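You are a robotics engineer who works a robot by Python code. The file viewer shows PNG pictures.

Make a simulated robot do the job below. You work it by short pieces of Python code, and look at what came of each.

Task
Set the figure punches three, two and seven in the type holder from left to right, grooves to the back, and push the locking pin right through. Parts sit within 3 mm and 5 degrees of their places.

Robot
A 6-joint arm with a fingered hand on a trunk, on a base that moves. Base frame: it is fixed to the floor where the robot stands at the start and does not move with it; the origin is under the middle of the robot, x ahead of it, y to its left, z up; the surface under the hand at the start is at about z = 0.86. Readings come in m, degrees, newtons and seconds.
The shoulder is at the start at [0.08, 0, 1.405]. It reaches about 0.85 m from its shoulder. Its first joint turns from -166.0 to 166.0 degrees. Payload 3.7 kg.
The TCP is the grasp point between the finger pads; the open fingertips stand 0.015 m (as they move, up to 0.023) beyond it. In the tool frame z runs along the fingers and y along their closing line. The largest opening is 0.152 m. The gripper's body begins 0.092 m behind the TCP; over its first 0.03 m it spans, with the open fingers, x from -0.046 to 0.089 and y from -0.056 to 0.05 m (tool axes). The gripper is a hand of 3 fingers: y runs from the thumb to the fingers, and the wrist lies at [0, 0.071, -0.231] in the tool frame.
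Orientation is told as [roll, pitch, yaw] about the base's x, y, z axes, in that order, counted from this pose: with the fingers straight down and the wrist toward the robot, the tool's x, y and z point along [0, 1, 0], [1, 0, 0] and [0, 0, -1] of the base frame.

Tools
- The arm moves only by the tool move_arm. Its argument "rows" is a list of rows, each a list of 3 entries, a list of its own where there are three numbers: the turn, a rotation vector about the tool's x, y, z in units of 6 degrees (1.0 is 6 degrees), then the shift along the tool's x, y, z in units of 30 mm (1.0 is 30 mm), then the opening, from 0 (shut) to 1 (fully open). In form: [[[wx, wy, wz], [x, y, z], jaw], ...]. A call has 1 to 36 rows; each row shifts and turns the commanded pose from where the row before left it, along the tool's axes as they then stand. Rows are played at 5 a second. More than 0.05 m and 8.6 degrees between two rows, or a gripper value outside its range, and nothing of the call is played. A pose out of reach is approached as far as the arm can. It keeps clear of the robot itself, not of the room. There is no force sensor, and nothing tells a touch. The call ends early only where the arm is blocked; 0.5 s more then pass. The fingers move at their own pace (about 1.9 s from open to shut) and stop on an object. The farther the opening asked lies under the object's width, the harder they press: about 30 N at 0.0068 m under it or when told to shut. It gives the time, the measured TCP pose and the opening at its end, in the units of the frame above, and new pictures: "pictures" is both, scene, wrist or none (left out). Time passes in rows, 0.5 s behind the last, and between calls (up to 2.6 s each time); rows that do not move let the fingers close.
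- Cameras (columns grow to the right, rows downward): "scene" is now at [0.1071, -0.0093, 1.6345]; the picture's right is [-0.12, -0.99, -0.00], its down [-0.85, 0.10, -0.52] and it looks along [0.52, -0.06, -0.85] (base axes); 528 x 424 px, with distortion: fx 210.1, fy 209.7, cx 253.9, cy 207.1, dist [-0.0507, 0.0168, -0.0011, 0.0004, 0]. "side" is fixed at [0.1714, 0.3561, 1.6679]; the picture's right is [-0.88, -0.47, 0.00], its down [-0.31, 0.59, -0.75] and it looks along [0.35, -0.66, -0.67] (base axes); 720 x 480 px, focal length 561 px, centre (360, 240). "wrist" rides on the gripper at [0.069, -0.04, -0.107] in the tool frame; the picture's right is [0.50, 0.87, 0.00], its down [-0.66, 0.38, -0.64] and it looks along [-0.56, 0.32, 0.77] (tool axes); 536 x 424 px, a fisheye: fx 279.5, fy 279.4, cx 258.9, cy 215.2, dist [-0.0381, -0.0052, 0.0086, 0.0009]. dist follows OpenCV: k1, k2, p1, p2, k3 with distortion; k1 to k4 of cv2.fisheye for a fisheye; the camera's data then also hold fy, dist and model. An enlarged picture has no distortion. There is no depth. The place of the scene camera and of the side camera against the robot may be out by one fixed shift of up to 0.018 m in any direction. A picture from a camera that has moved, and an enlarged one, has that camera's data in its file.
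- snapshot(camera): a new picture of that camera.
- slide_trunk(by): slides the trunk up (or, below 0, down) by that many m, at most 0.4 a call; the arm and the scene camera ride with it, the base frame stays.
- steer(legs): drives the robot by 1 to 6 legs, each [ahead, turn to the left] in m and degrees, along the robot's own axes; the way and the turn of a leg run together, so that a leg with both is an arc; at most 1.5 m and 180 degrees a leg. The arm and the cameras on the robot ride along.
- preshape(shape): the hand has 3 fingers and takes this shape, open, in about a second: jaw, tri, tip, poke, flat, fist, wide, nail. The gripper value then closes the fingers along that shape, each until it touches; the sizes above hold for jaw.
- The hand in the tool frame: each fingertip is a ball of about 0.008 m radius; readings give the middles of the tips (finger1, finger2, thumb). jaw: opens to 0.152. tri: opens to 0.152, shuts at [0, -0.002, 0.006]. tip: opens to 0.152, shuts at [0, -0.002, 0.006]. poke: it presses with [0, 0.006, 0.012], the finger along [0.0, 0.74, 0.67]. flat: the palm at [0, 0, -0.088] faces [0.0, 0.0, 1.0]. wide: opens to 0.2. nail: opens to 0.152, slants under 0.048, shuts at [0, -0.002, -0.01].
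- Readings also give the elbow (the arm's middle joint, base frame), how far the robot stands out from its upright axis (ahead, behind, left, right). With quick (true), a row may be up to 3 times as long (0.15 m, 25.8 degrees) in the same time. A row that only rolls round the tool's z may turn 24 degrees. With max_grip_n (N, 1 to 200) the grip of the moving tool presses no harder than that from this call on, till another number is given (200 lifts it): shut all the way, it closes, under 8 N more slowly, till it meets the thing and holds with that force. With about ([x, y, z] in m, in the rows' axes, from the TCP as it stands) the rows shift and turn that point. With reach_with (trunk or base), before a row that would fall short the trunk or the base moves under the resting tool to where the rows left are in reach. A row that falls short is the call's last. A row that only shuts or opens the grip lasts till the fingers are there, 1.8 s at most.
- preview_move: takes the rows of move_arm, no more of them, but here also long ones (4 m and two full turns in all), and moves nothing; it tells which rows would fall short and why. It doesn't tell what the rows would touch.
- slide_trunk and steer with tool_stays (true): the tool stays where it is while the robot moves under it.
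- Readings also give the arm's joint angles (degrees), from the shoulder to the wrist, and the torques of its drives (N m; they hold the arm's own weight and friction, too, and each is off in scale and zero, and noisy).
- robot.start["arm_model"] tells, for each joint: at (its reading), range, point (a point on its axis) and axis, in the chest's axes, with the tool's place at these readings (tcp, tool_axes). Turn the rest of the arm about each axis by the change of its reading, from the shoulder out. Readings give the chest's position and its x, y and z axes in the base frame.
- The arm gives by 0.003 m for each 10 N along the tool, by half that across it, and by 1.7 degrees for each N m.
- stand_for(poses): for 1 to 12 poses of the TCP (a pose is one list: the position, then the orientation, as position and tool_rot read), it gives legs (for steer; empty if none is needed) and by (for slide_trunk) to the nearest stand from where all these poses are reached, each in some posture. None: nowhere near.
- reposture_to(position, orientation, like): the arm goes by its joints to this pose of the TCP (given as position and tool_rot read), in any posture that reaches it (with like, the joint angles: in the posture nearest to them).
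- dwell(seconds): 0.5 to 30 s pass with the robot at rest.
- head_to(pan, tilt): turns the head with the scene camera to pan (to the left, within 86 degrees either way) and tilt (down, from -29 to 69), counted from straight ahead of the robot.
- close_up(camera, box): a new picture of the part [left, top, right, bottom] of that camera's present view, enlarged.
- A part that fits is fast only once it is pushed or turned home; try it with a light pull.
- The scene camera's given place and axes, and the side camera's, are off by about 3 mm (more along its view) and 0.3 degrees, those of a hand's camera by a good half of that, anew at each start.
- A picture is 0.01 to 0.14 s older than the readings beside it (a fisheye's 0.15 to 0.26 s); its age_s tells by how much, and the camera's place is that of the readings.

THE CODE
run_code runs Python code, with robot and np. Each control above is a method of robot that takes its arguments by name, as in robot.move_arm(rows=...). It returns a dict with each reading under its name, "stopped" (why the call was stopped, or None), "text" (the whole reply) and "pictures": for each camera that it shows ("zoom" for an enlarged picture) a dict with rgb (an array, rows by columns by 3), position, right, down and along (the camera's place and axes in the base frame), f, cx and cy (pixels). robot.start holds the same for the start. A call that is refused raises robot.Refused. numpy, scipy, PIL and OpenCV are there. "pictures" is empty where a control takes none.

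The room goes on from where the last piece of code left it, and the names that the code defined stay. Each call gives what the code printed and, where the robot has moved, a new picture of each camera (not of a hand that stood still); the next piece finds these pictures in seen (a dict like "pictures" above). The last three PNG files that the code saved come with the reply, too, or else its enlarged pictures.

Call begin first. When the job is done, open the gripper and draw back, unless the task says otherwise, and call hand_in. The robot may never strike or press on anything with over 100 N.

Request:
begin()

```text
The code runs in /workdir/runs/start0.
clock: 0.0
position: [0.3501, -0.4009, 0.9219]
tool_rot: [0.0, -0.1, 0.0]
opening: 0.1516
shape: jaw
fingertips: [[0.0723, 0.042, 0.006], [-0.0738, 0.0422, 0.0058], [-0.0001, -0.0841, 0.0055]]
joint angles: [49.6, 44.4, 0.0, 46.3, -32.7, -115.2, -57.3]
joint torques: [-0.01, 22.31, -0.29, 3.46, -0.44, -0.38, -0.13]
elbow: [0.251, -0.1989, 1.185]
trunk travel left (down, up): [-0.765, 0.075]
robot x, y, heading: [-0.0, -0.0007, 0.1]
stands out: [0.482, 0.268, 0.304, 0.486]
chest position: [-0.0003, -0.0004, 1.4049]
chest axes: [[1.0, 0.0, 0.0], [0.0, 1.0, 0.0001], [0.0, -0.0001, 1.0]]
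head pan, tilt: [-6.7, 58.6]
at 0 s; pictures: scene, wrist, side
```

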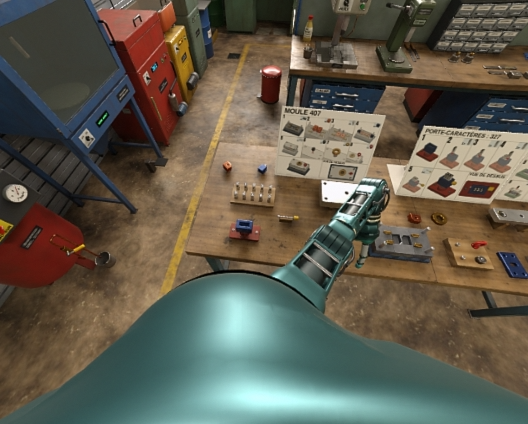

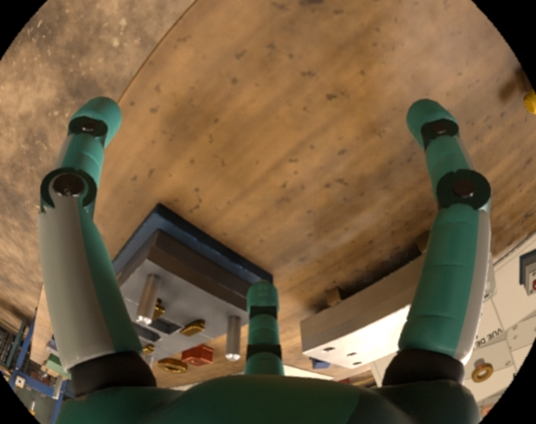

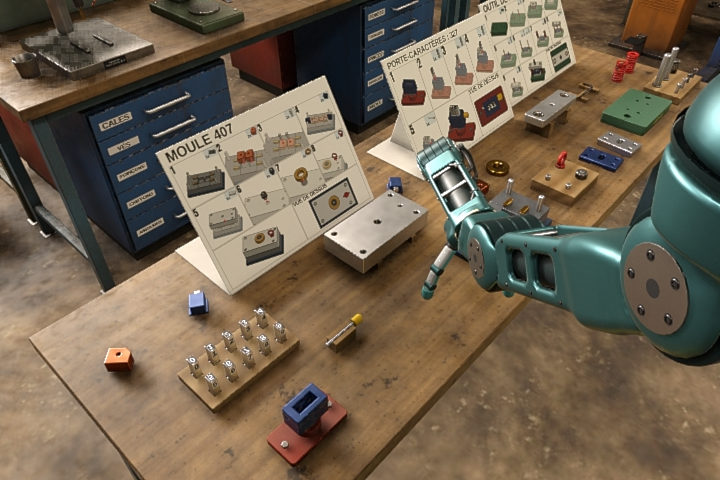

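```python
import json
print({k:v for k,v in robot.start.items() if k not in('pictures','text')})
from PIL import Image
def save(p,name): Image.fromarray(np.asarray(p['rgb']).astype('uint8')).save(name)
r=robot.close_up(camera='side',box=[160,290,380,470]); save(r['pictures']['zoom'],'a.png'); print({k:v for k,v in r['pictures']['zoom'].items() if k!='rgb'}, r['pictures']['zoom']['rgb'].shape)
r=robot.close_up(camera='side',box=[370,10,550,170]); save(r['pictures']['zoom'],'b.png')
r=robot.close_up(camera='scene',box=[210,150,310,250]); save(r['pictures']['zoom'],'c.png')
```

```text
{'stopped': None, 'clock': 0.0, 'position': [0.3501, -0.4009, 0.9219], 'tool_rot': [0.0, -0.1, 0.0], 'opening': 0.1516, 'shape': 'jaw', 'fingertips': [[0.0723, 0.042, 0.006], [-0.0738, 0.0422, 0.0058], [-0.0001, -0.0841, 0.0055]], 'joint angles': [49.6, 44.4, 0.0, 46.3, -32.7, -115.2, -57.3], 'joint torques': [-0.01, 22.31, -0.29, 3.46, -0.44, -0.38, -0.13], 'elbow': [0.251, -0.1989, 1.185], 'trunk travel left (down, up)': [-0.765, 0.075], 'robot x, y, heading': [-0.0, -0.0007, 0.1], 'stands out': [0.482, 0.268, 0.304, 0.486], 'chest position': [-0.0003, -0.0004, 1.4049], 'chest axes': [[1.0, 0.0, 0.0], [0.0, 1.0, 0.0001], [0.0, -0.0001, 1.0]], 'head pan, tilt': [-6.7, 58.6], 'arm_model': {'at': [49.61, 44.4, 0.0, 46.26, -32.75, -115.17, -57.3], 'range': [[-164.0, 164.0], [-66.0, 124.0], [0.0, 0.0], [2.0, 147.0], [-164.0, 164.0], [-115.0, 55.0], [-172.0, 172.0]], 'point': [[0.08, 0.0002, 0.0983], [0.08, 0.0002, 0.0001], [0.1264, -0.0544, -0.0731], [0.251, -0.2008, -0.2192], [0.3055, -0.2649, -0.2533], [0.4208, -0.4004, -0.2513], [0.3758, -0.4004, -0.3049]], 'axis': [[0.0, -0.0001, -1.0], [-0.7616, -0.648, 0.0001], [0.0, 0.0, 0.0], [-0.7616, -0.648, 0.0001], [0.6479, -0.7616, 0.0116], [-0.6446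, -0.5402, 0.541], [-0.6428, -0.0002, -0.766]], 'slides': [False, False, False, False, False, False, False], 'tcp': [0.3501, -0.4005, -0.4818], 'tool_axes': [[0.0, 1.0, -0.0002], [1.0, 0.0, 0.0], [0.0, -0.0002, -1.0]]}}
{'position': array([0.1714, 0.3561, 1.6679]), 'right': array([-0.8814, -0.4724,  0.    ]), 'down': array([-0.3144,  0.5866, -0.7464]), 'along': array([ 0.3526, -0.6578, -0.6656]), 'f': 1497.2, 'cx': 600.0, 'cy': -133.3, 'age_s': 0.043} (480, 720, 3)
at 0 s; pictures: a.png, b.png, c.png
```

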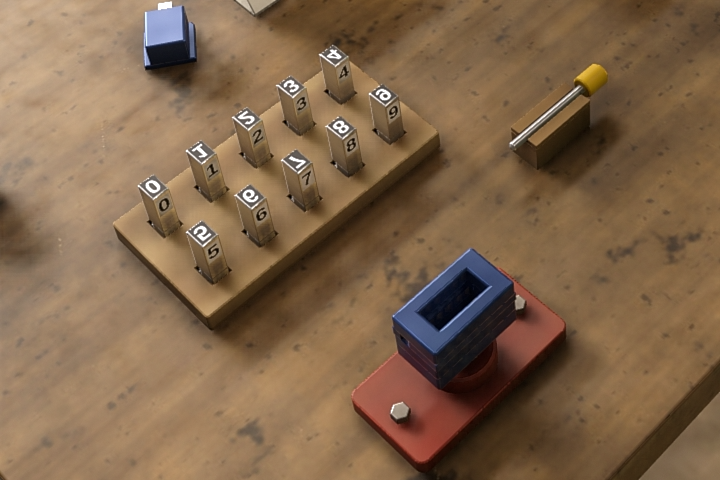

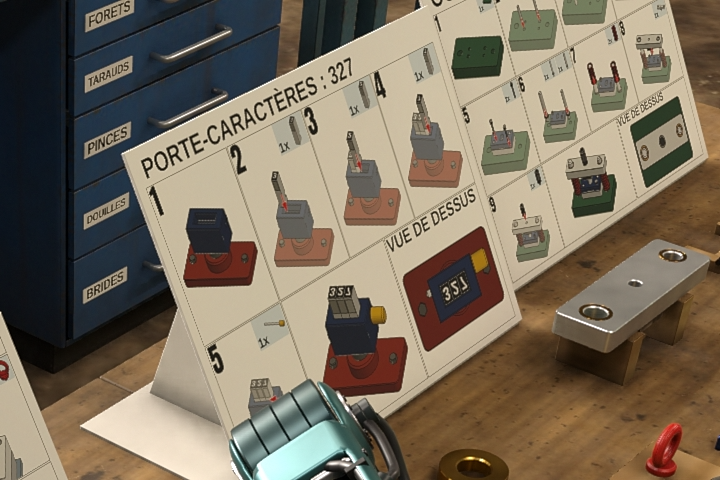

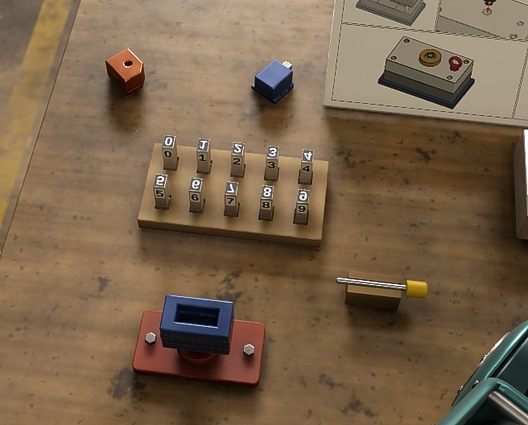

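```python
r=robot.close_up(camera='side',box=[380,60,520,155]); save(r['pictures']['zoom'],'a.png')
r=robot.close_up(camera='side',box=[175,300,305,410]); save(r['pictures']['zoom'],'b.png'); S_rack=r['pictures']['zoom']
r=robot.close_up(camera='side',box=[255,370,375,470]); save(r['pictures']['zoom'],'c.png'); S_hold=r['pictures']['zoom']
for p in (S_rack,S_hold): print({k:v for k,v in p.items() if k!='rgb'})
```

```text
{'position': array([0.1714, 0.3561, 1.6679]), 'right': array([-0.8814, -0.4724,  0.    ]), 'down': array([-0.3144,  0.5866, -0.7464]), 'along': array([ 0.3526, -0.6578, -0.6656]), 'f': 2450.0, 'cx': 883.6, 'cy': -261.8, 'age_s': 0.043}
{'position': array([0.1714, 0.3561, 1.6679]), 'right': array([-0.8814, -0.4724,  0.    ]), 'down': array([-0.3144,  0.5866, -0.7464]), 'along': array([ 0.3526, -0.6578, -0.6656]), 'f': 2695.0, 'cx': 576.0, 'cy': -624.0, 'age_s': 0.043}
at 0 s; pictures: a.png, b.png, c.png
```

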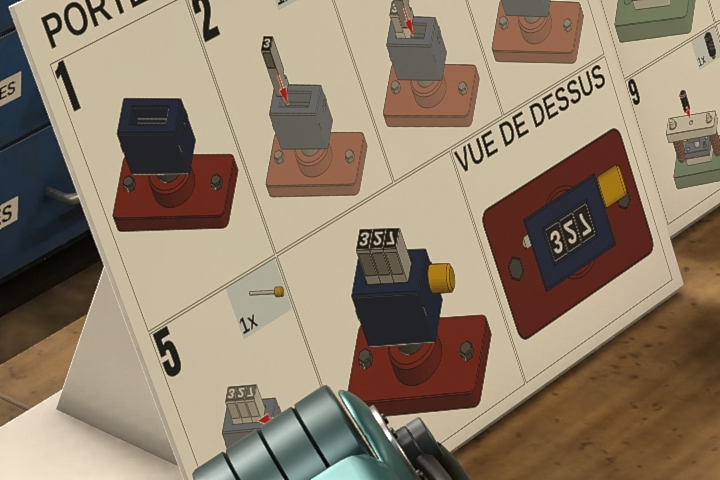

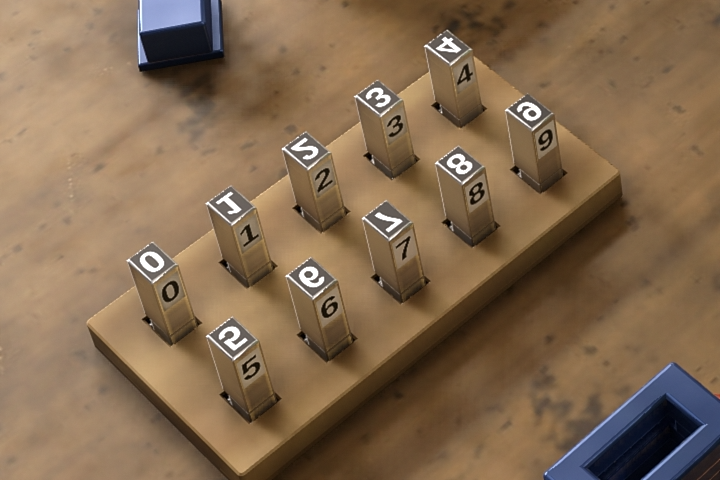

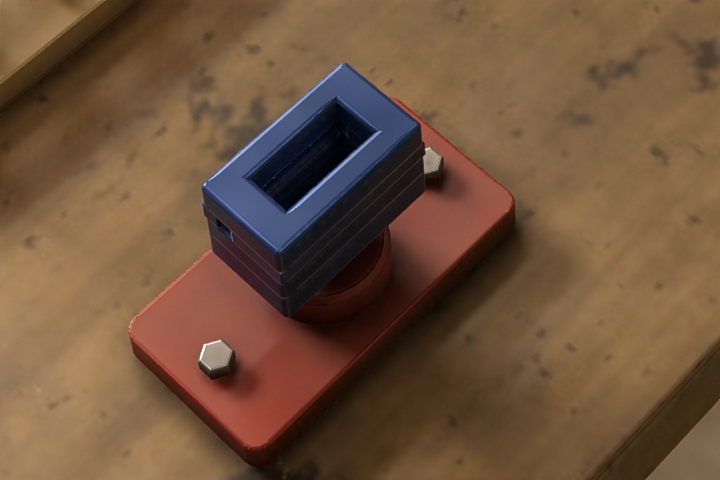

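```python
def cam(p): return {k:v for k,v in p.items() if k!='rgb'}
r=robot.close_up(camera='scene',box=[225,170,285,218]); save(r['pictures']['zoom'],'a.png'); C_rack=r['pictures']['zoom']
r=robot.close_up(camera='scene',box=[218,205,278,253]); save(r['pictures']['zoom'],'b.png'); C_hold=r['pictures']['zoom']
r=robot.close_up(camera='side',box=[300,300,390,360]); save(r['pictures']['zoom'],'c.png'); S_pin=r['pictures']['zoom']
r=robot.close_up(camera='scene',box=[260,195,320,243]); save(r['pictures']['zoom'],'d.png'); C_pin=r['pictures']['zoom']
for p in (C_rack,C_hold,S_pin,C_pin): print(cam(p))
```

```text
{'position': array([ 0.1071, -0.0093,  1.6345]), 'right': array([-1.169e-01, -9.931e-01, -1.000e-04]), 'down': array([-0.8479,  0.0999, -0.5207]), 'along': array([ 0.5172, -0.0608, -0.8537]), 'f': 1844.7, 'cx': 254.3, 'cy': 328.1, 'age_s': 0.038}
{'position': array([ 0.1071, -0.0093,  1.6345]), 'right': array([-1.169e-01, -9.931e-01, -1.000e-04]), 'down': array([-0.8479,  0.0999, -0.5207]), 'along': array([ 0.5172, -0.0608, -0.8537]), 'f': 1842.0, 'cx': 315.9, 'cy': 19.1, 'age_s': 0.038}
{'position': array([0.1714, 0.3561, 1.6679]), 'right': array([-0.8814, -0.4724,  0.    ]), 'down': array([-0.3144,  0.5866, -0.7464]), 'along': array([ 0.3526, -0.6578, -0.6656]), 'f': 4491.6, 'cx': 480.0, 'cy': -480.0, 'age_s': 0.043}
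{'position': array([ 0.1071, -0.0093,  1.6345]), 'right': array([-1.169e-01, -9.931e-01, -1.000e-04]), 'down': array([-0.8479,  0.0999, -0.5207]), 'along': array([ 0.5172, -0.0608, -0.8537]), 'f': 1836.7, 'cx': -53.5, 'cy': 107.1, 'age_s': 0.038}
at 0 s; pictures: b.png, c.png, d.png
```

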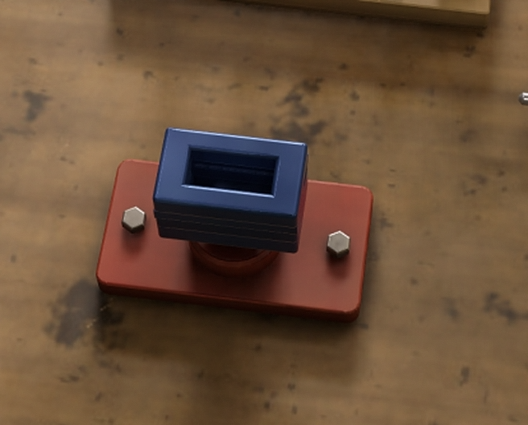

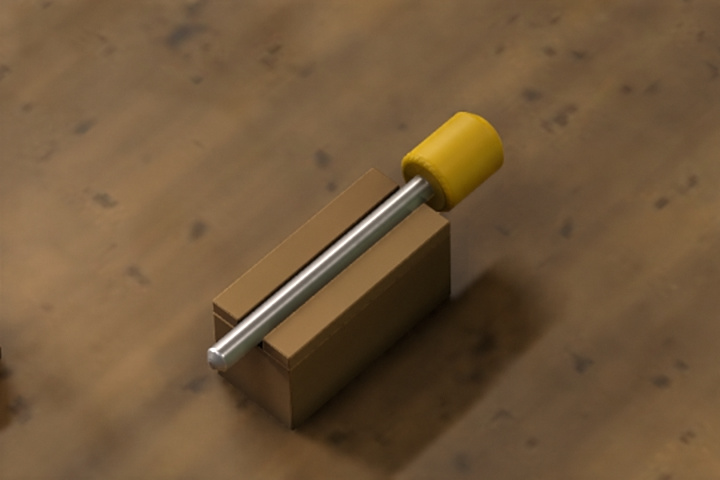

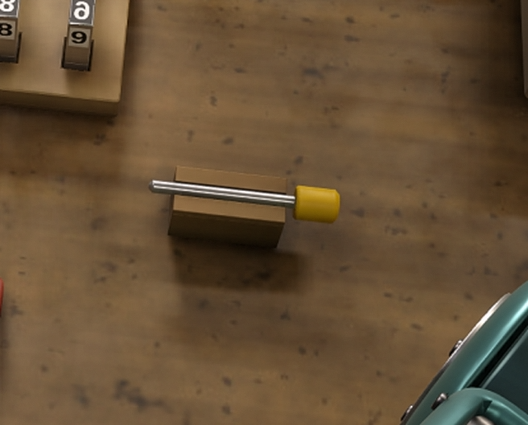

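View /workdir/runs/start0/a.png

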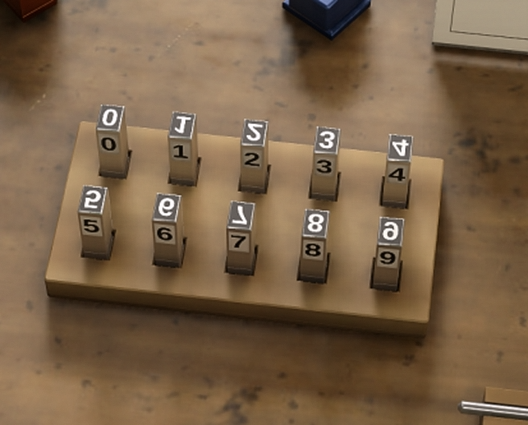

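```python
def ray(p,u,v):
    d=np.array(p['right'])*(u-p['cx'])/p['f']+np.array(p['down'])*(v-p['cy'])/p['f']+np.array(p['along'])
    return np.array(p['position'],float), d/np.linalg.norm(d)
def tri(rays):
    A=np.zeros((3,3));b=np.zeros(3)
    for o,d in rays:
        M=np.eye(3)-np.outer(d,d);A+=M;b+=M@o
    x=np.linalg.solve(A,b)
    return x,[float(np.linalg.norm((np.eye(3)-np.outer(d,d))@(x-o))) for o,d in rays]
def onz(p,u,v,z):
    o,d=ray(p,u,v); return o+d*(z-o[2])/d[2]
def proj(p,X):
    d=np.array(X)-np.array(p['position']); z=d@np.array(p['along'])
    return np.array([p['cx']+p['f']*(d@np.array(p['right']))/z, p['cy']+p['f']*(d@np.array(p['down']))/z])
np.set_printoptions(precision=4,suppress=True)
def T(n,a,pa,b,pb):
    x,e=tri([ray(a,*pa),ray(b,*pb)]); print(n,x,np.round(e,4)); return x
T('hold top BL',S_hold,(203,184),C_hold,(166,128))
T('hold top BR',S_hold,(344,63),C_hold,(306,143))
T('hold top FR',S_hold,(420,124),C_hold,(299,215))
T('hold top FL',S_hold,(279,252),C_hold,(154,202))
T('slot BL',S_hold,(246,177),C_hold,(189,145))
T('slot BR',S_hold,(336,97),C_hold,(279,155))
T('slot FR',S_hold,(381,132),C_hold,(275,196))
T('slot FL',S_hold,(287,213),C_hold,(183,185))
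T('bolt L',S_hold,(216,356),C_hold,(133,217))
T('bolt R',S_hold,(429,161),C_hold,(338,242))
for n,a,b in [('0',(152,261),(111,116)),('1',(231,204),(182,124)),('2',(305,149),(254,131)),('3',(378,97),(326,139)),('4',(447,46),(400,147)),('5',(232,338),(93,199)),('6',(311,277),(167,206)),('7',(387,219),(241,214)),('8',(461,164),(315,222)),('9',(529,111),(390,230))]:
    T(n,S_rack,a,C_rack,b)
T('rack BL',S_rack,(87,323),C_rack,(80,122))
T('rack FR',S_rack,(621,175),C_rack,(430,322))
T('rack FL',S_rack,(240,476),C_rack,(46,281))
T('pin tip',S_pin,(215,360),C_pin,(151,186))
T('pin neck',S_pin,(422,186),C_pin,(296,202))
T('block FL bottom',S_pin,(292,428),C_pin,(168,235))
T('block FL top',S_pin,(288,360),C_pin,(173,209))
T('block FR top',S_pin,(450,221),C_pin,(284,221))
T('block BR top',S_pin,(374,168),C_pin,(286,178))
T('block BL top',S_pin,(213,301),C_pin,(177,167))
```

```text
hold top BL [0.4861 0.0113 0.9315] [0.0002 0.0002]
hold top BR [ 0.4726 -0.0479  0.9287] [0.0004 0.0004]
hold top FR [ 0.4403 -0.0412  0.9265] [0.0002 0.0002]
hold top FL [0.4532 0.0189 0.9294] [0.0008 0.0008]
slot BL [0.4768 0.0022 0.9302] [0.0003 0.0003]
slot BR [ 0.468  -0.0357  0.9292] [0.0004 0.0004]
slot FR [ 0.4491 -0.032   0.9285] [0.0004 0.0004]
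slot FL [0.4591 0.0062 0.929 ] [0. 0.]
bolt L [0.4745 0.0315 0.8705] [0.0002 0.0002]
bolt R [ 0.4503 -0.0596  0.8722] [0.0004 0.0004]
0 [ 0.6773 -0.0048  0.9081] [0.0004 0.0004]
1 [ 0.6677 -0.0392  0.909 ] [0.0004 0.0004]
2 [ 0.6595 -0.0741  0.9087] [0.0003 0.0003]
3 [ 0.65   -0.1086  0.9092] [0.0003 0.0003]
4 [ 0.642  -0.1441  0.9082] [0.0001 0.0001]
5 [0.6289 0.0077 0.9074] [0.0002 0.0002]
6 [ 0.6202 -0.0273  0.9078] [0.0003 0.0003]
7 [ 0.611  -0.0621  0.9083] [0.0003 0.0003]
8 [ 0.6011 -0.0965  0.9097] [0.0006 0.0006]
9 [ 0.5931 -0.1315  0.9087] [0.0004 0.0004]
rack BL [0.7049 0.0118 0.8705] [0.0004 0.0004]
rack FR [ 0.5655 -0.1496  0.8651] [0.001 0.001]
rack FL [0.6112 0.0352 0.8675] [0.0002 0.0002]
pin tip [ 0.51   -0.1532  0.8796] [0.0001 0.0001]
pin neck [ 0.4952 -0.2198  0.8764] [0.0002 0.0002]
block FL bottom [ 0.4962 -0.1614  0.8545] [0.0001 0.0001]
block FL top [ 0.4966 -0.1613  0.8792] [0.0005 0.0005]
block FR top [ 0.4833 -0.2107  0.8811] [0.0006 0.0006]
block BR top [ 0.5061 -0.2168  0.8801] [0.0005 0.0005]
block BL top [ 0.519  -0.1673  0.8791] [0.0001 0.0001]
at 0 s; pictures: none, as the robot has not moved
```

```python
from scipy.spatial.transform import Rotation as Rot
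R0=np.array([[0,1,0],[1,0,0],[0,0,-1]],float).T
def Rof(rpy): return Rot.from_euler('xyz',rpy,degrees=True).as_matrix()@R0
def rpy_of(R): return Rot.from_matrix(R@R0.T).as_euler('xyz',degrees=True)
st={'last':robot.start,'jaw':1.0}
def show(r,keys=('clock','position','tool_rot','opening','fingertips','joint angles','stopped')):
    print({k:r.get(k) for k in keys})
def cur():
    r=st['last']; return np.array(r['position']),Rof(r['tool_rot'])
def mkrows(p0,Ra,p1,Rb,jaw,step=0.03,astep=6):
    w=Rot.from_matrix(Ra.T@Rb).as_rotvec()
    n=int(max(1,np.ceil(np.linalg.norm(p1-p0)/step-1e-9),np.ceil(np.degrees(np.linalg.norm(w))/astep-1e-9)))
    rows=[];R=Ra.copy()
    for i in range(n):
        s=R.T@((p1-p0)/n)
        rows.append([list(map(float,np.degrees(w)/n/6)),list(map(float,s/0.03)),float(jaw)])
        R=R@Rot.from_rotvec(w/n).as_matrix()
    return rows
def play(rows,**kw):
    for i in range(0,len(rows),36):
        r=robot.move_arm(rows=rows[i:i+36],**kw); st['last']=r
        if r['stopped']: print('STOPPED',r['stopped']); break
    st['jaw']=rows[-1][2]
    return r
def goto(p,rpy=None,jaw=None,step=0.03,astep=6,**kw):
    p0,Ra=cur(); Rb=Ra if rpy is None else Rof(rpy)
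    return play(mkrows(p0,Ra,np.array(p,float),Rb,st['jaw'] if jaw is None else jaw,step,astep),**kw)
def rel(d,jaw=None,step=0.03,**kw):
    p0,Ra=cur(); return play(mkrows(p0,Ra,p0+np.array(d,float),Ra,st['jaw'] if jaw is None else jaw,step),**kw)
def setjaw(j,n=1,**kw): return play([[[0,0,0],[0,0,0],float(j)]]*n,**kw)
print(robot.preview_move(rows=mkrows(*cur(),np.array([0.35,-0.40,1.02]),R0,1,step=0.03))['text'])
for tgt in ([0.46,-0.015,0.96],[0.46,-0.015,1.05],[0.65,-0.1,0.90],[0.65,-0.1,1.0],[0.5,-0.22,0.88]):
  for yaw in (-14,76,166,-104):
    print(tgt,yaw,robot.preview_move(rows=mkrows(*cur(),np.array(tgt),Rof([0,0,yaw]),1,step=5,astep=400))['text'])
```

```text
looks for a place from which the rows are in reach)
fingertips at the last pose, as now bent (base frame): [[0.392, -0.327, 1.015], [0.392, -0.473, 1.015], [0.266, -0.4, 1.015]]
[0.46, -0.015, 0.96] -14 would fall short: row 1 (row 1: joint 5 at its end (1 is at the shoulder); short by 0.402 m and 14.0 degrees; no clear posture reaches the last pose from here; with reach_with the robot looks for a place from which the rows are in reach)
fingertips at the last pose, as now bent (base frame): [[0.518, 0.046, 0.955], [0.483, -0.096, 0.955], [0.379, 0.006, 0.955]]
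[0.46, -0.015, 0.96] 76 would fall short: row 1 (row 1: joint 5 at its end (1 is at the shoulder); short by 0.401 m and 76.0 degrees; no clear posture reaches the last pose from here; it does with the base -0.1 m ahead and 0.0 to the left; it does with the tool turned by [15.0, -26.0, 0.0] degrees about the base axes; with reach_with the robot looks for a place from which the rows are in reach)
fingertips at the last pose, as now bent (base frame): [[0.399, 0.044, 0.955], [0.541, 0.008, 0.955], [0.44, -0.096, 0.955]]
[0.46, -0.015, 0.96] 166 would fall short: row 1 (row 1: joint 5 at its end (1 is at the shoulder); short by 0.398 m and 163.0 degrees; another posture of the arm reaches the last pose; with reach_with the robot looks for a place from which the rows are in reach)
fingertips at the last pose, as now bent (base frame): [[0.402, -0.075, 0.955], [0.437, 0.066, 0.955], [0.542, -0.035, 0.955]]
[0.46, -0.015, 0.96] -104 would fall short: row 1 (row 1: joint 5 at its end (1 is at the shoulder); short by 0.403 m and 104.0 degrees; another posture of the arm reaches the last pose; with reach_with the robot looks for a place from which the rows are in reach)
fingertips at the last pose, as now bent (base frame): [[0.521, -0.073, 0.955], [0.379, -0.038, 0.955], [0.48, 0.067, 0.955]]
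[0.46, -0.015, 1.05] -14 would fall short: row 1 (row 1: joint 5 at its end (1 is at the shoulder); short by 0.421 m and 14.0 degrees; no clear posture reaches the last pose from here; with reach_with the robot looks for a place from which the rows are in reach)
fingertips at the last pose, as now bent (base frame): [[0.519, 0.046, 1.045], [0.483, -0.096, 1.045], [0.379, 0.006, 1.045]]
[0.46, -0.015, 1.05] 76 would fall short: row 1 (row 1: joint 5 at its end (1 is at the shoulder); short by 0.421 m and 76.0 degrees; no clear posture reaches the last pose from here; with reach_with the robot looks for a place from which the rows are in reach)
fingertips at the last pose, as now bent (base frame): [[0.4, 0.044, 1.045], [0.541, 0.008, 1.045], [0.44, -0.096, 1.045]]
[0.46, -0.015, 1.05] 166 would fall short: row 1 (row 1: joint 5 at its end (1 is at the shoulder); short by 0.419 m and 165.0 degrees; another posture of the arm reaches the last pose; with reach_with the robot looks for a place from which the rows are in reach)
fingertips at the last pose, as now bent (base frame): [[0.402, -0.075, 1.045], [0.437, 0.066, 1.045], [0.542, -0.035, 1.045]]
[0.46, -0.015, 1.05] -104 would fall short: row 1 (row 1: joint 5 at its end (1 is at the shoulder); short by 0.421 m and 104.0 degrees; no clear posture reaches the last pose from here; it does with the base -0.1 m ahead and 0.0 to the left; it does with the tool turned by [8.0, -13.0, 0.0] degrees about the base axes; with reach_with the robot looks for a place from which the rows are in reach)
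fingertips at the last pose, as now bent (base frame): [[0.521, -0.073, 1.045], [0.379, -0.038, 1.045], [0.481, 0.067, 1.045]]
[0.65, -0.1, 0.9] -14 would fall short: row 1 (row 1: joint 5 at its end (1 is at the shoulder); short by 0.414 m and 13.0 degrees; no clear posture reaches the last pose from here; with reach_with the robot looks for a place from which the rows are in reach)
fingertips at the last pose, as now bent (base frame): [[0.708, -0.039, 0.894], [0.673, -0.181, 0.894], [0.568, -0.079, 0.895]]
[0.65, -0.1, 0.9] 76 would fall short: row 1 (row 1: the arm is stretched; short by 0.11 m and 20.0 degrees; the last pose is in reach with the trunk moved by -0.15 m; with reach_with the robot looks for a place from which the rows are in reach)
fingertips at the last pose, as now bent (base frame): [[0.589, -0.041, 0.895], [0.731, -0.077, 0.894], [0.63, -0.181, 0.894]]
[0.65, -0.1, 0.9] 166 every row is in reach
fingertips at the last pose, as now bent (base frame): [[0.592, -0.16, 0.895], [0.627, -0.019, 0.894], [0.731, -0.12, 0.894]]
[0.65, -0.1, 0.9] -104 would fall short: row 1 (row 1: joint 5 at its end (1 is at the shoulder); short by 0.422 m and 103.0 degrees; the last pose is in reach with the trunk moved by -0.1 m; with reach_with the robot looks for a place from which the rows are in reach)
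fingertips at the last pose, as now bent (base frame): [[0.711, -0.158, 0.894], [0.569, -0.123, 0.895], [0.67, -0.018, 0.894]]
[0.65, -0.1, 1.0] -14 would fall short: row 1 (row 1: joint 5 at its end (1 is at the shoulder); short by 0.43 m and 13.0 degrees; no clear posture reaches the last pose from here; with reach_with the robot looks for a place from which the rows are in reach)
fingertips at the last pose, as now bent (base frame): [[0.708, -0.039, 0.994], [0.673, -0.181, 0.994], [0.569, -0.079, 0.995]]
[0.65, -0.1, 1.0] 76 would fall short: row 1 (row 1: joint 5 at its end (1 is at the shoulder); short by 0.421 m and 74.0 degrees; the last pose is in reach with the trunk moved by -0.05 m; with reach_with the robot looks for a place from which the rows are in reach)
fingertips at the last pose, as now bent (base frame): [[0.589, -0.041, 0.995], [0.731, -0.077, 0.994], [0.63, -0.181, 0.994]]
[0.65, -0.1, 1.0] 166 would fall short: row 1 (row 1: joint 6 at its end (1 is at the shoulder); short by 0.007 m and 3.0 degrees; no clear posture reaches the last pose from here; it does with the tool turned by [-7.0, -29.0, 0.0] degrees about the base axes; with reach_with the robot looks for a place from which the rows are in reach)
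fingertips at the last pose, as now bent (base frame): [[0.592, -0.16, 0.995], [0.627, -0.019, 0.994], [0.732, -0.12, 0.994]]
[0.65, -0.1, 1.0] -104 would fall short: row 1 (row 1: joint 5 at its end (1 is at the shoulder); short by 0.43 m and 103.0 degrees; another posture of the arm reaches the last pose; with reach_with the robot looks for a place from which the rows are in reach)
fingertips at the last pose, as now bent (base frame): [[0.711, -0.158, 0.994], [0.569, -0.123, 0.995], [0.67, -0.018, 0.994]]
[0.5, -0.22, 0.88] -14 would fall short: row 1 (row 1: joint 5 at its end (1 is at the shoulder); short by 0.227 m and 13.0 degrees; no clear posture reaches the last pose from here; it does with the base 0.6 m ahead and 0.0 to the left; it does with the tool turned by [-7.0, -29.0, 0.0] degrees about the base axes; with reach_with the robot looks for a place from which the rows are in reach)
fingertips at the last pose, as now bent (base frame): [[0.558, -0.159, 0.875], [0.523, -0.301, 0.875], [0.418, -0.199, 0.875]]
[0.5, -0.22, 0.88] 76 every row is in reach
fingertips at the last pose, as now bent (base frame): [[0.439, -0.161, 0.875], [0.581, -0.197, 0.874], [0.48, -0.301, 0.875]]
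[0.5, -0.22, 0.88] 166 would fall short: row 1 (row 1: joint 6 at its end (1 is at the shoulder); short by 0.029 m and 23.0 degrees; another posture of the arm reaches the last pose; with reach_with the robot looks for a place from which the rows are in reach)
fingertips at the last pose, as now bent (base frame): [[0.441, -0.28, 0.875], [0.477, -0.139, 0.875], [0.581, -0.24, 0.874]]
[0.5, -0.22, 0.88] -104 would fall short: row 1 (row 1: joint 5 at its end (1 is at the shoulder); short by 0.237 m and 103.0 degrees; another posture of the arm reaches the last pose; with reach_with the robot looks for a place from which the rows are in reach)
fingertips at the last pose, as now bent (base frame): [[0.561, -0.278, 0.875], [0.419, -0.243, 0.875], [0.52, -0.138, 0.875]]
at 0 s; pictures: scene, wrist, side
```

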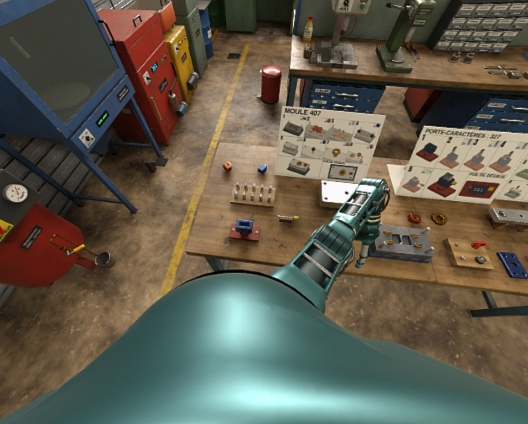

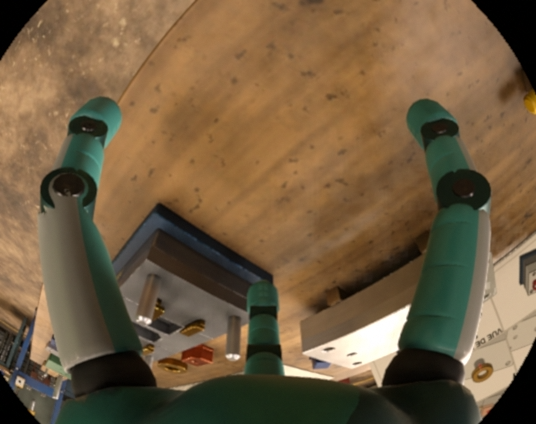

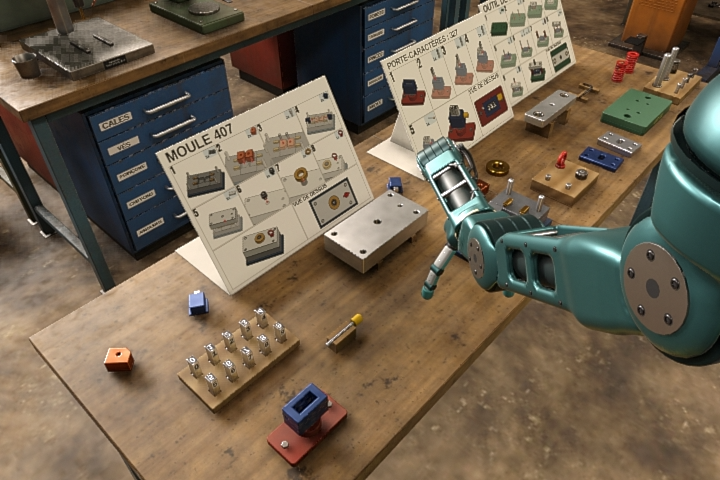

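```python
from scipy.optimize import least_squares
AM=robot.start['arm_model']
q0=np.array(AM['at']); PTS=np.array(AM['point']); AX=np.array(AM['axis']); RNG=np.array(AM['range'])
TCP0=np.array(AM['tcp']); RT0=np.array(AM['tool_axes']).T
IDX=[0,1,3,4,5,6]
def fk(q,chest=np.array([0,0,1.405]),head=0.0,allp=False):
    R=np.eye(3);t=np.zeros(3);pts=[]
    for i in range(7):
        pts.append(R@PTS[i]+t)
        if i==2: continue
        a=AX[i]/np.linalg.norm(AX[i])
        Ri=Rot.from_rotvec(a*np.radians(q[i]-q0[i])).as_matrix()
        ti=PTS[i]-Ri@PTS[i]
        t=R@ti+t;R=R@Ri
    Rc=Rot.from_euler('z',head,degrees=True).as_matrix()
    if allp: return [chest+Rc@p for p in pts]
    return chest+Rc@(R@TCP0+t),Rc@R@RT0
def ik(p,R,qi,chest=np.array([0,0,1.405]),head=0.0):
    def f(x):
        q=np.zeros(7);q[IDX]=x
        pp,RR=fk(q,chest,head)
        return np.r_[(pp-p),0.2*Rot.from_matrix(RR@R.T).as_rotvec()]
    x0=np.clip(np.array(qi,float)[IDX],RNG[IDX,0]+.01,RNG[IDX,1]-.01)
    s=least_squares(f,x0,bounds=(RNG[IDX,0],RNG[IDX,1]),max_nfev=60,x_scale=30)
    q=np.zeros(7);q[IDX]=s.x
    return q,np.linalg.norm(s.fun)
def margin(q): return float(np.min(np.minimum(q[IDX]-RNG[IDX,0],RNG[IDX,1]-q[IDX])))
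seeds=[[0,30,0,60,a,b,c] for a in(-120,-30,30,120) for b in(-70,30) for c in(-110,0,110)]
def allik(p,R,chest=np.array([0,0,1.405]),head=0.):
    out=[]
    for s in seeds[::2]+seeds[1::4]:
        q,e=ik(np.array(p),R,s,chest,head)
        if e<1e-3 and not any(np.abs(q-o).max()<3 for o in out): out.append(q)
    return out
import time;t0=time.time()
for dz in (0,-0.12):
  for tgt in ([0.46,-0.015,0.96],[0.65,-0.1,0.90]):
    for yaw in (-14,76,166,-104):
        print(dz,tgt,yaw,[np.round(q).astype(int).tolist() for q in allik(tgt,Rof([0,0,yaw]),np.array([0,0,1.405+dz]))])
print(time.time()-t0)
```

```text
0 [0.46, -0.015, 0.96] -14 []
0 [0.46, -0.015, 0.96] 76 []
0 [0.46, -0.015, 0.96] 166 [[0, 7, 0, 118, -9, -86, -168]]
0 [0.46, -0.015, 0.96] -104 [[13, 16, 0, 104, 44, -112, 112]]
0 [0.65, -0.1, 0.9] -14 []
0 [0.65, -0.1, 0.9] 76 []
0 [0.65, -0.1, 0.9] 166 []
0 [0.65, -0.1, 0.9] -104 []
-0.12 [0.46, -0.015, 0.96] -14 []
-0.12 [0.46, -0.015, 0.96] 76 []
-0.12 [0.46, -0.015, 0.96] 166 []
-0.12 [0.46, -0.015, 0.96] -104 []
-0.12 [0.65, -0.1, 0.9] -14 []
-0.12 [0.65, -0.1, 0.9] 76 [[3, 69, 0, 14, -39, -91, -77]]
-0.12 [0.65, -0.1, 0.9] 166 []
-0.12 [0.65, -0.1, 0.9] -104 [[17, 61, 0, 33, 40, -95, 90]]
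22.127634048461914
at 0 s; pictures: none, as the robot has not moved
```

```python
r=robot.slide_trunk(by=0.05); st['last']=r; show(r)
TIPS={}
for shape in ('jaw','tip','nail','tri'):
    r=robot.preshape(shape=shape); st['last']=r
    print(shape,r['opening'],r['fingertips'])
    for j in (0.5,0.3,0.2,0.15,0.1,0.05):
        r=setjaw(j,2); print('  ',j,r['opening'],r['fingertips']); TIPS[shape,j]=r['fingertips']
        if j==0.1:
            TIPS[shape,'pic']=robot.snapshot(camera='wrist')['pictures']['wrist']
im=np.vstack([np.hstack([TIPS[s,'pic']['rgb'] for s in ss]) for ss in (('jaw','tip'),('nail','tri'))])
Image.fromarray(im.astype('uint8')).save('a.png')
```

```text
{'clock': 1.2, 'position': [0.3511, -0.4011, 0.9726], 'tool_rot': [0.0, -0.1, 0.0], 'opening': 0.1516, 'fingertips': [[0.0723, 0.042, 0.006], [-0.0738, 0.0422, 0.0058], [-0.0001, -0.0841, 0.0055]], 'joint angles': [49.6, 44.4, 0.0, 46.2, -32.7, -115.1, -57.3], 'stopped': None}
jaw 0.1516 [[0.0723, 0.042, 0.006], [-0.0738, 0.0422, 0.0058], [-0.0001, -0.0841, 0.0055]]
   0.5 0.0755 [[0.0397, 0.0232, 0.0069], [-0.0396, 0.0228, 0.0063], [0.0001, -0.045, 0.0064]]
   0.3 0.0456 [[0.0261, 0.0156, 0.0063], [-0.0257, 0.0152, 0.0059], [0.0008, -0.0301, 0.006]]
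   0.2 0.0291 [[0.0189, 0.0113, 0.0047], [-0.0193, 0.0102, 0.006], [0.0001, -0.023, 0.0056]]
   0.15 0.0205 [[0.0128, 0.0078, 0.0032], [-0.0119, 0.0064, 0.0043], [0.0001, -0.0157, 0.0052]]
   0.1 0.0157 [[0.0135, 0.0078, 0.0056], [-0.0131, 0.0076, 0.0056], [-0.0004, -0.0159, 0.0058]]
   0.05 0.0089 [[0.0097, 0.0063, 0.0066], [-0.0092, 0.0063, 0.0064], [-0.0008, -0.0117, 0.0055]]
tip 0.143 [[0.0715, 0.0405, 0.0072], [-0.0712, 0.0409, 0.0072], [-0.0005, -0.083, 0.0069]]
   0.5 0.0765 [[0.0398, 0.0222, 0.0069], [-0.04, 0.0222, 0.0063], [-0.0003, -0.0467, 0.0062]]
   0.3 0.0455 [[0.0263, 0.0149, 0.0062], [-0.0274, 0.0146, 0.0054], [-0.0004, -0.0314, 0.0057]]
   0.2 0.0312 [[0.0189, 0.0115, 0.0056], [-0.0187, 0.0115, 0.006], [0.0004, -0.0224, 0.0056]]
   0.15 0.0221 [[0.0144, 0.0079, 0.0054], [-0.0141, 0.0075, 0.0044], [0.0006, -0.0178, 0.0055]]
   0.1 0.0155 [[0.0137, 0.0082, 0.0055], [-0.0137, 0.008, 0.0062], [0.0001, -0.0158, 0.0066]]
   0.05 0.0083 [[0.0088, 0.0042, 0.0049], [-0.0089, 0.0049, 0.0051], [0.0002, -0.0119, 0.0063]]
nail 0.142 [[0.0705, 0.0411, 0.0074], [-0.0713, 0.0403, 0.0066], [0.0005, -0.0839, 0.0077]]
   0.5 0.0733 [[0.0396, 0.0227, 0.0059], [-0.0388, 0.023, 0.0058], [0.0001, -0.0463, 0.0064]]
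   0.3 0.0474 [[0.0264, 0.015, -0.01], [-0.0272, 0.0167, -0.0102], [0.0001, -0.0313, -0.0103]]
   0.2 0.0298 [[0.0199, 0.0112, -0.0103], [-0.0202, 0.0114, -0.0107], [0.0002, -0.0241, -0.0103]]
   0.15 0.0216 [[0.0154, 0.0093, -0.0095], [-0.0163, 0.0083, -0.0099], [-0.0002, -0.0196, -0.0103]]
   0.1 0.0138 [[0.0131, 0.007, -0.0094], [-0.0127, 0.0073, -0.0097], [-0.0002, -0.0153, -0.0104]]
   0.05 0.0073 [[0.0088, 0.0045, -0.0115], [-0.0092, 0.0046, -0.0106], [0.0, -0.0106, -0.011]]
tri 0.1429 [[0.0725, 0.0414, 0.0069], [-0.0714, 0.0407, 0.0081], [-0.0003, -0.0829, 0.0064]]
   0.5 0.0755 [[0.0405, 0.0231, 0.0063], [-0.0403, 0.0229, 0.0057], [0.0002, -0.046, 0.0059]]
   0.3 0.0462 [[0.0269, 0.0149, 0.0054], [-0.0274, 0.0146, 0.0055], [-0.0004, -0.0315, 0.0055]]
   0.2 0.0302 [[0.0191, 0.0112, 0.0064], [-0.0186, 0.0111, 0.0053], [0.0003, -0.0237, 0.0062]]
   0.15 0.021 [[0.0132, 0.0086, 0.0051], [-0.013, 0.0079, 0.0053], [0.0001, -0.0171, 0.0047]]
   0.1 0.0155 [[0.011, 0.0064, 0.0044], [-0.0123, 0.0068, 0.0039], [-0.0004, -0.0157, 0.0045]]
   0.05 0.0064 [[0.0092, 0.0046, 0.0059], [-0.0086, 0.0049, 0.0059], [0.0, -0.0109, 0.0071]]
at 37 s; pictures: scene, wrist, side, a.png
```

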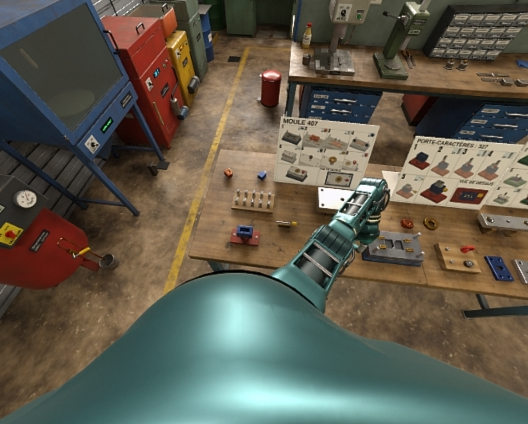

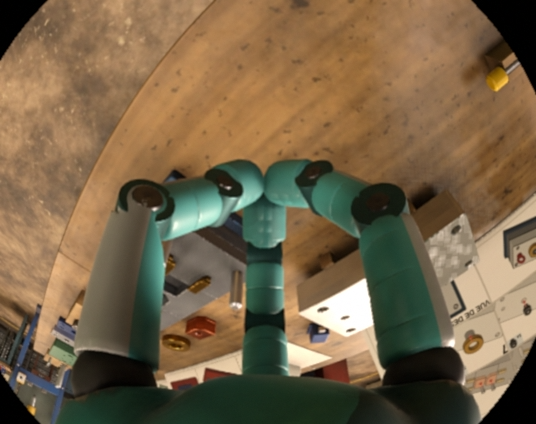

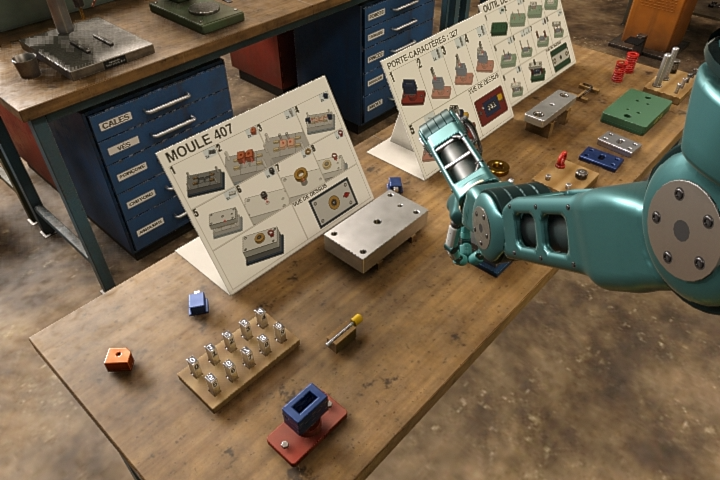

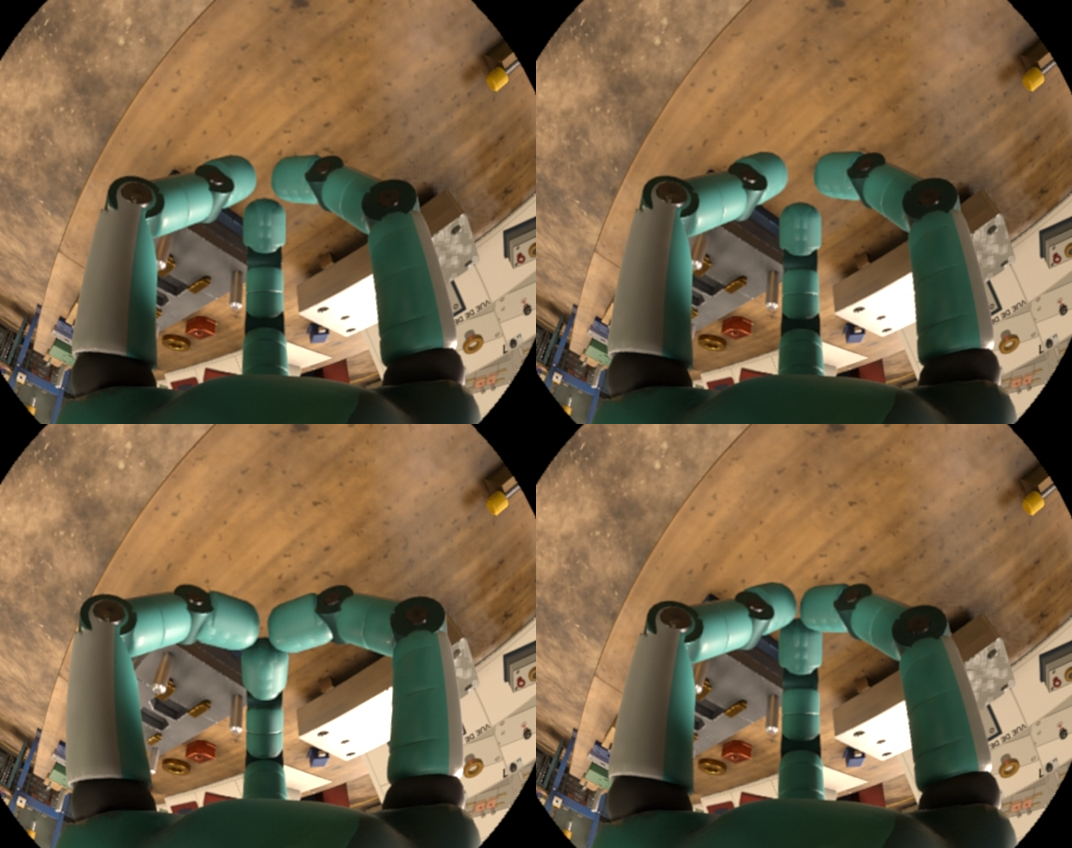

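```python
AXn=np.array([a/np.linalg.norm(a) if np.linalg.norm(a)>0 else a for a in AX])
def rod(a,t):
    K=np.array([[0,-a[2],a[1]],[a[2],0,-a[0]],[-a[1],a[0],0]]);return np.eye(3)+np.sin(t)*K+(1-np.cos(t))*K@K
def fkJ(q):
    R=np.eye(3);t=np.zeros(3);P=[];A=[]
    for i in IDX:
        P.append(R@PTS[i]+t);A.append(R@AXn[i])
        Ri=rod(AXn[i],np.radians(q[i]-q0[i]));t=R@(PTS[i]-Ri@PTS[i])+t;R=R@Ri
    p=R@TCP0+t;P=np.array(P);A=np.array(A)
    return p,R@RT0,np.vstack([np.cross(A,p-P).T,A.T]),P
import cv2
def ik2(p,R,qi,chest=(0,0,1.405),head=0.):
    Rc=rod([0,0,1],np.radians(head));p=Rc.T@(np.array(p)-np.array(chest));R=Rc.T@R
    q=np.array(qi,float)
    for it in range(40):
        pp,RR,J,_=fkJ(q)
        e=np.r_[p-pp,0.25*cv2.Rodrigues(R@RR.T)[0].ravel()]
        if np.linalg.norm(e)<2e-4: break
        J=J.copy();J[3:]*=0.25
        dq=np.degrees(J.T@np.linalg.solve(J@J.T+2e-4*np.eye(6),e))
        dq*=min(1,30/np.abs(dq).max());q[IDX]+=dq
        q[3]=max(q[3],1)
    q=(q+180)%360-180
    return q,np.linalg.norm(e)
for name,tgt in (('hold lo',[0.463,-0.015,0.945]),('hold hi',[0.463,-0.015,1.02]),('rack3 lo',[0.65,-0.108,0.905]),('rack3 hi',[0.65,-0.108,1.0]),('pin',[0.493,-0.23,0.885])):
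  for yaw in (76,166,-104):
    s=''
    for dz in (0.05,-0.05,-0.15):
        q,e=ik2(tgt,Rof([0,0,yaw]),[5,40,0,60,0,-90,-yaw],(0,0,1.405+dz))
        s+=' | %s %s m%.0f'%(np.round(q[IDX]).astype(int).tolist(),'' if e<1e-3 else 'FAIL',margin(q))
    print(name,yaw,s)
```

```text
hold lo 76  | [-8, 19, 86, -41, -115, -83]  m-0 | [-8, 23, 101, -50, -129, -100]  m-14 | [-8, 33, 109, -65, -139, -121]  m-24
hold lo 166  | [0, 4, 107, -10, -72, -166]  m6 | [0, 11, 122, -9, -93, -169]  m3 | [0, 23, 131, -10, -115, -173]  m-1
hold lo -104  | [13, 14, 93, 41, -102, 102]  m13 | [13, 19, 108, 46, -117, 117]  m-2 | [13, 30, 116, 56, -129, 134]  m-14
hold hi 76  | [-8, 22, 98, -48, -126, -95]  m-11 | [-8, 30, 108, -61, -137, -115]  m-22 | [-8, 43, 111, -79, -142, -139]  m-27
hold hi 166  | [0, 8, 118, -9, -88, -169]  m3 | [0, 20, 129, -10, -109, -172]  m-0 | [0, 36, 133, -12, -129, -176]  m-14
hold hi -104  | [13, 17, 105, 45, -114, 113]  m1 | [13, 27, 115, 53, -126, 130]  m-11 | [13, 41, 118, 66, -135, 149]  m-20
rack3 lo 76  | [4, 61, 1, -38, -72, -65] FAIL m-1 | [4, 57, 29, -38, -92, -79] FAIL m23 | [4, 65, 31, -40, -101, -86]  m14
rack3 lo 166  | [10, 45, 29, -4, -35, -174]  m-2 | [10, 40, 62, -3, -62, -176]  m-4 | [10, 45, 75, -2, -80, -177]  m-5
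rack3 lo -104  | [18, 56, 11, 41, -72, 72] FAIL m9 | [18, 59, 23, 39, -85, 82] FAIL m21 | [18, 61, 39, 41, -100, 94]  m15
rack3 hi 76  | [4, 54, 34, -38, -94, -81] FAIL m21 | [4, 65, 30, -40, -100, -85]  m15 | [4, 69, 42, -43, -113, -97]  m2
rack3 hi 166  | [10, 40, 61, -3, -61, -176]  m-4 | [10, 44, 75, -2, -79, -177]  m-5 | [10, 53, 80, -2, -93, -177]  m-5
rack3 hi -104  | [18, 59, 23, 39, -85, 82] FAIL m21 | [18, 61, 38, 41, -100, 93]  m15 | [18, 67, 48, 43, -111, 104]  m4
pin 76  | [21, 30, 53, -40, -81, -91]  m34 | [21, 29, 77, -40, -98, -106]  m17 | [21, 35, 90, -44, -112, -118]  m3
pin 166  | [32, 19, 73, 14, -54, 158]  m14 | [32, 20, 93, 12, -74, 163]  m9 | [32, 27, 105, 11, -93, 167]  m5
pin -104  | [37, 43, 30, 36, -91, 61]  m24 | [37, 37, 64, 40, -113, 79]  m2 | [37, 41, 78, 47, -126, 93]  m-11
at 37 s; pictures: none, as the robot has not moved
```

```python
r=robot.preshape(shape='jaw'); st['last']=r; st['jaw']=1.0
p0,Ra=cur()
rows=mkrows(p0,Ra,np.array([0.36,-0.40,0.98]),Rof([0,0,70]),1.0)+mkrows(np.array([0.36,-0.40,0.98]),Rof([0,0,70]),np.array([0.48,-0.2,1.0]),Rof([0,0,120]),1.0)+mkrows(np.array([0.48,-0.2,1.0]),Rof([0,0,120]),np.array([0.50,-0.03,1.0]),Rof([0,0,125]),1.0)
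print(len(rows)); pv=robot.preview_move(rows=rows); print(pv['text'])
if 'every row' in pv['text']:
    r=play(rows); show(r)
```

```text
27
every row is in reach
fingertips at the last pose, as now bent (base frame): [[0.416, -0.037, 0.994], [0.535, 0.047, 0.994], [0.547, -0.099, 0.993]]
{'clock': 44.1, 'position': [0.4991, -0.0294, 0.9992], 'tool_rot': [0.1, -0.1, 124.8], 'opening': 0.1515, 'fingertips': [[0.0729, 0.0417, 0.0047], [-0.0732, 0.0423, 0.0059], [0.0, -0.0839, 0.0063]], 'joint angles': [-4.5, 16.7, 0.0, 101.3, -33.9, -94.3, -130.2], 'stopped': None}
at 44 s; pictures: scene, wrist, side
```

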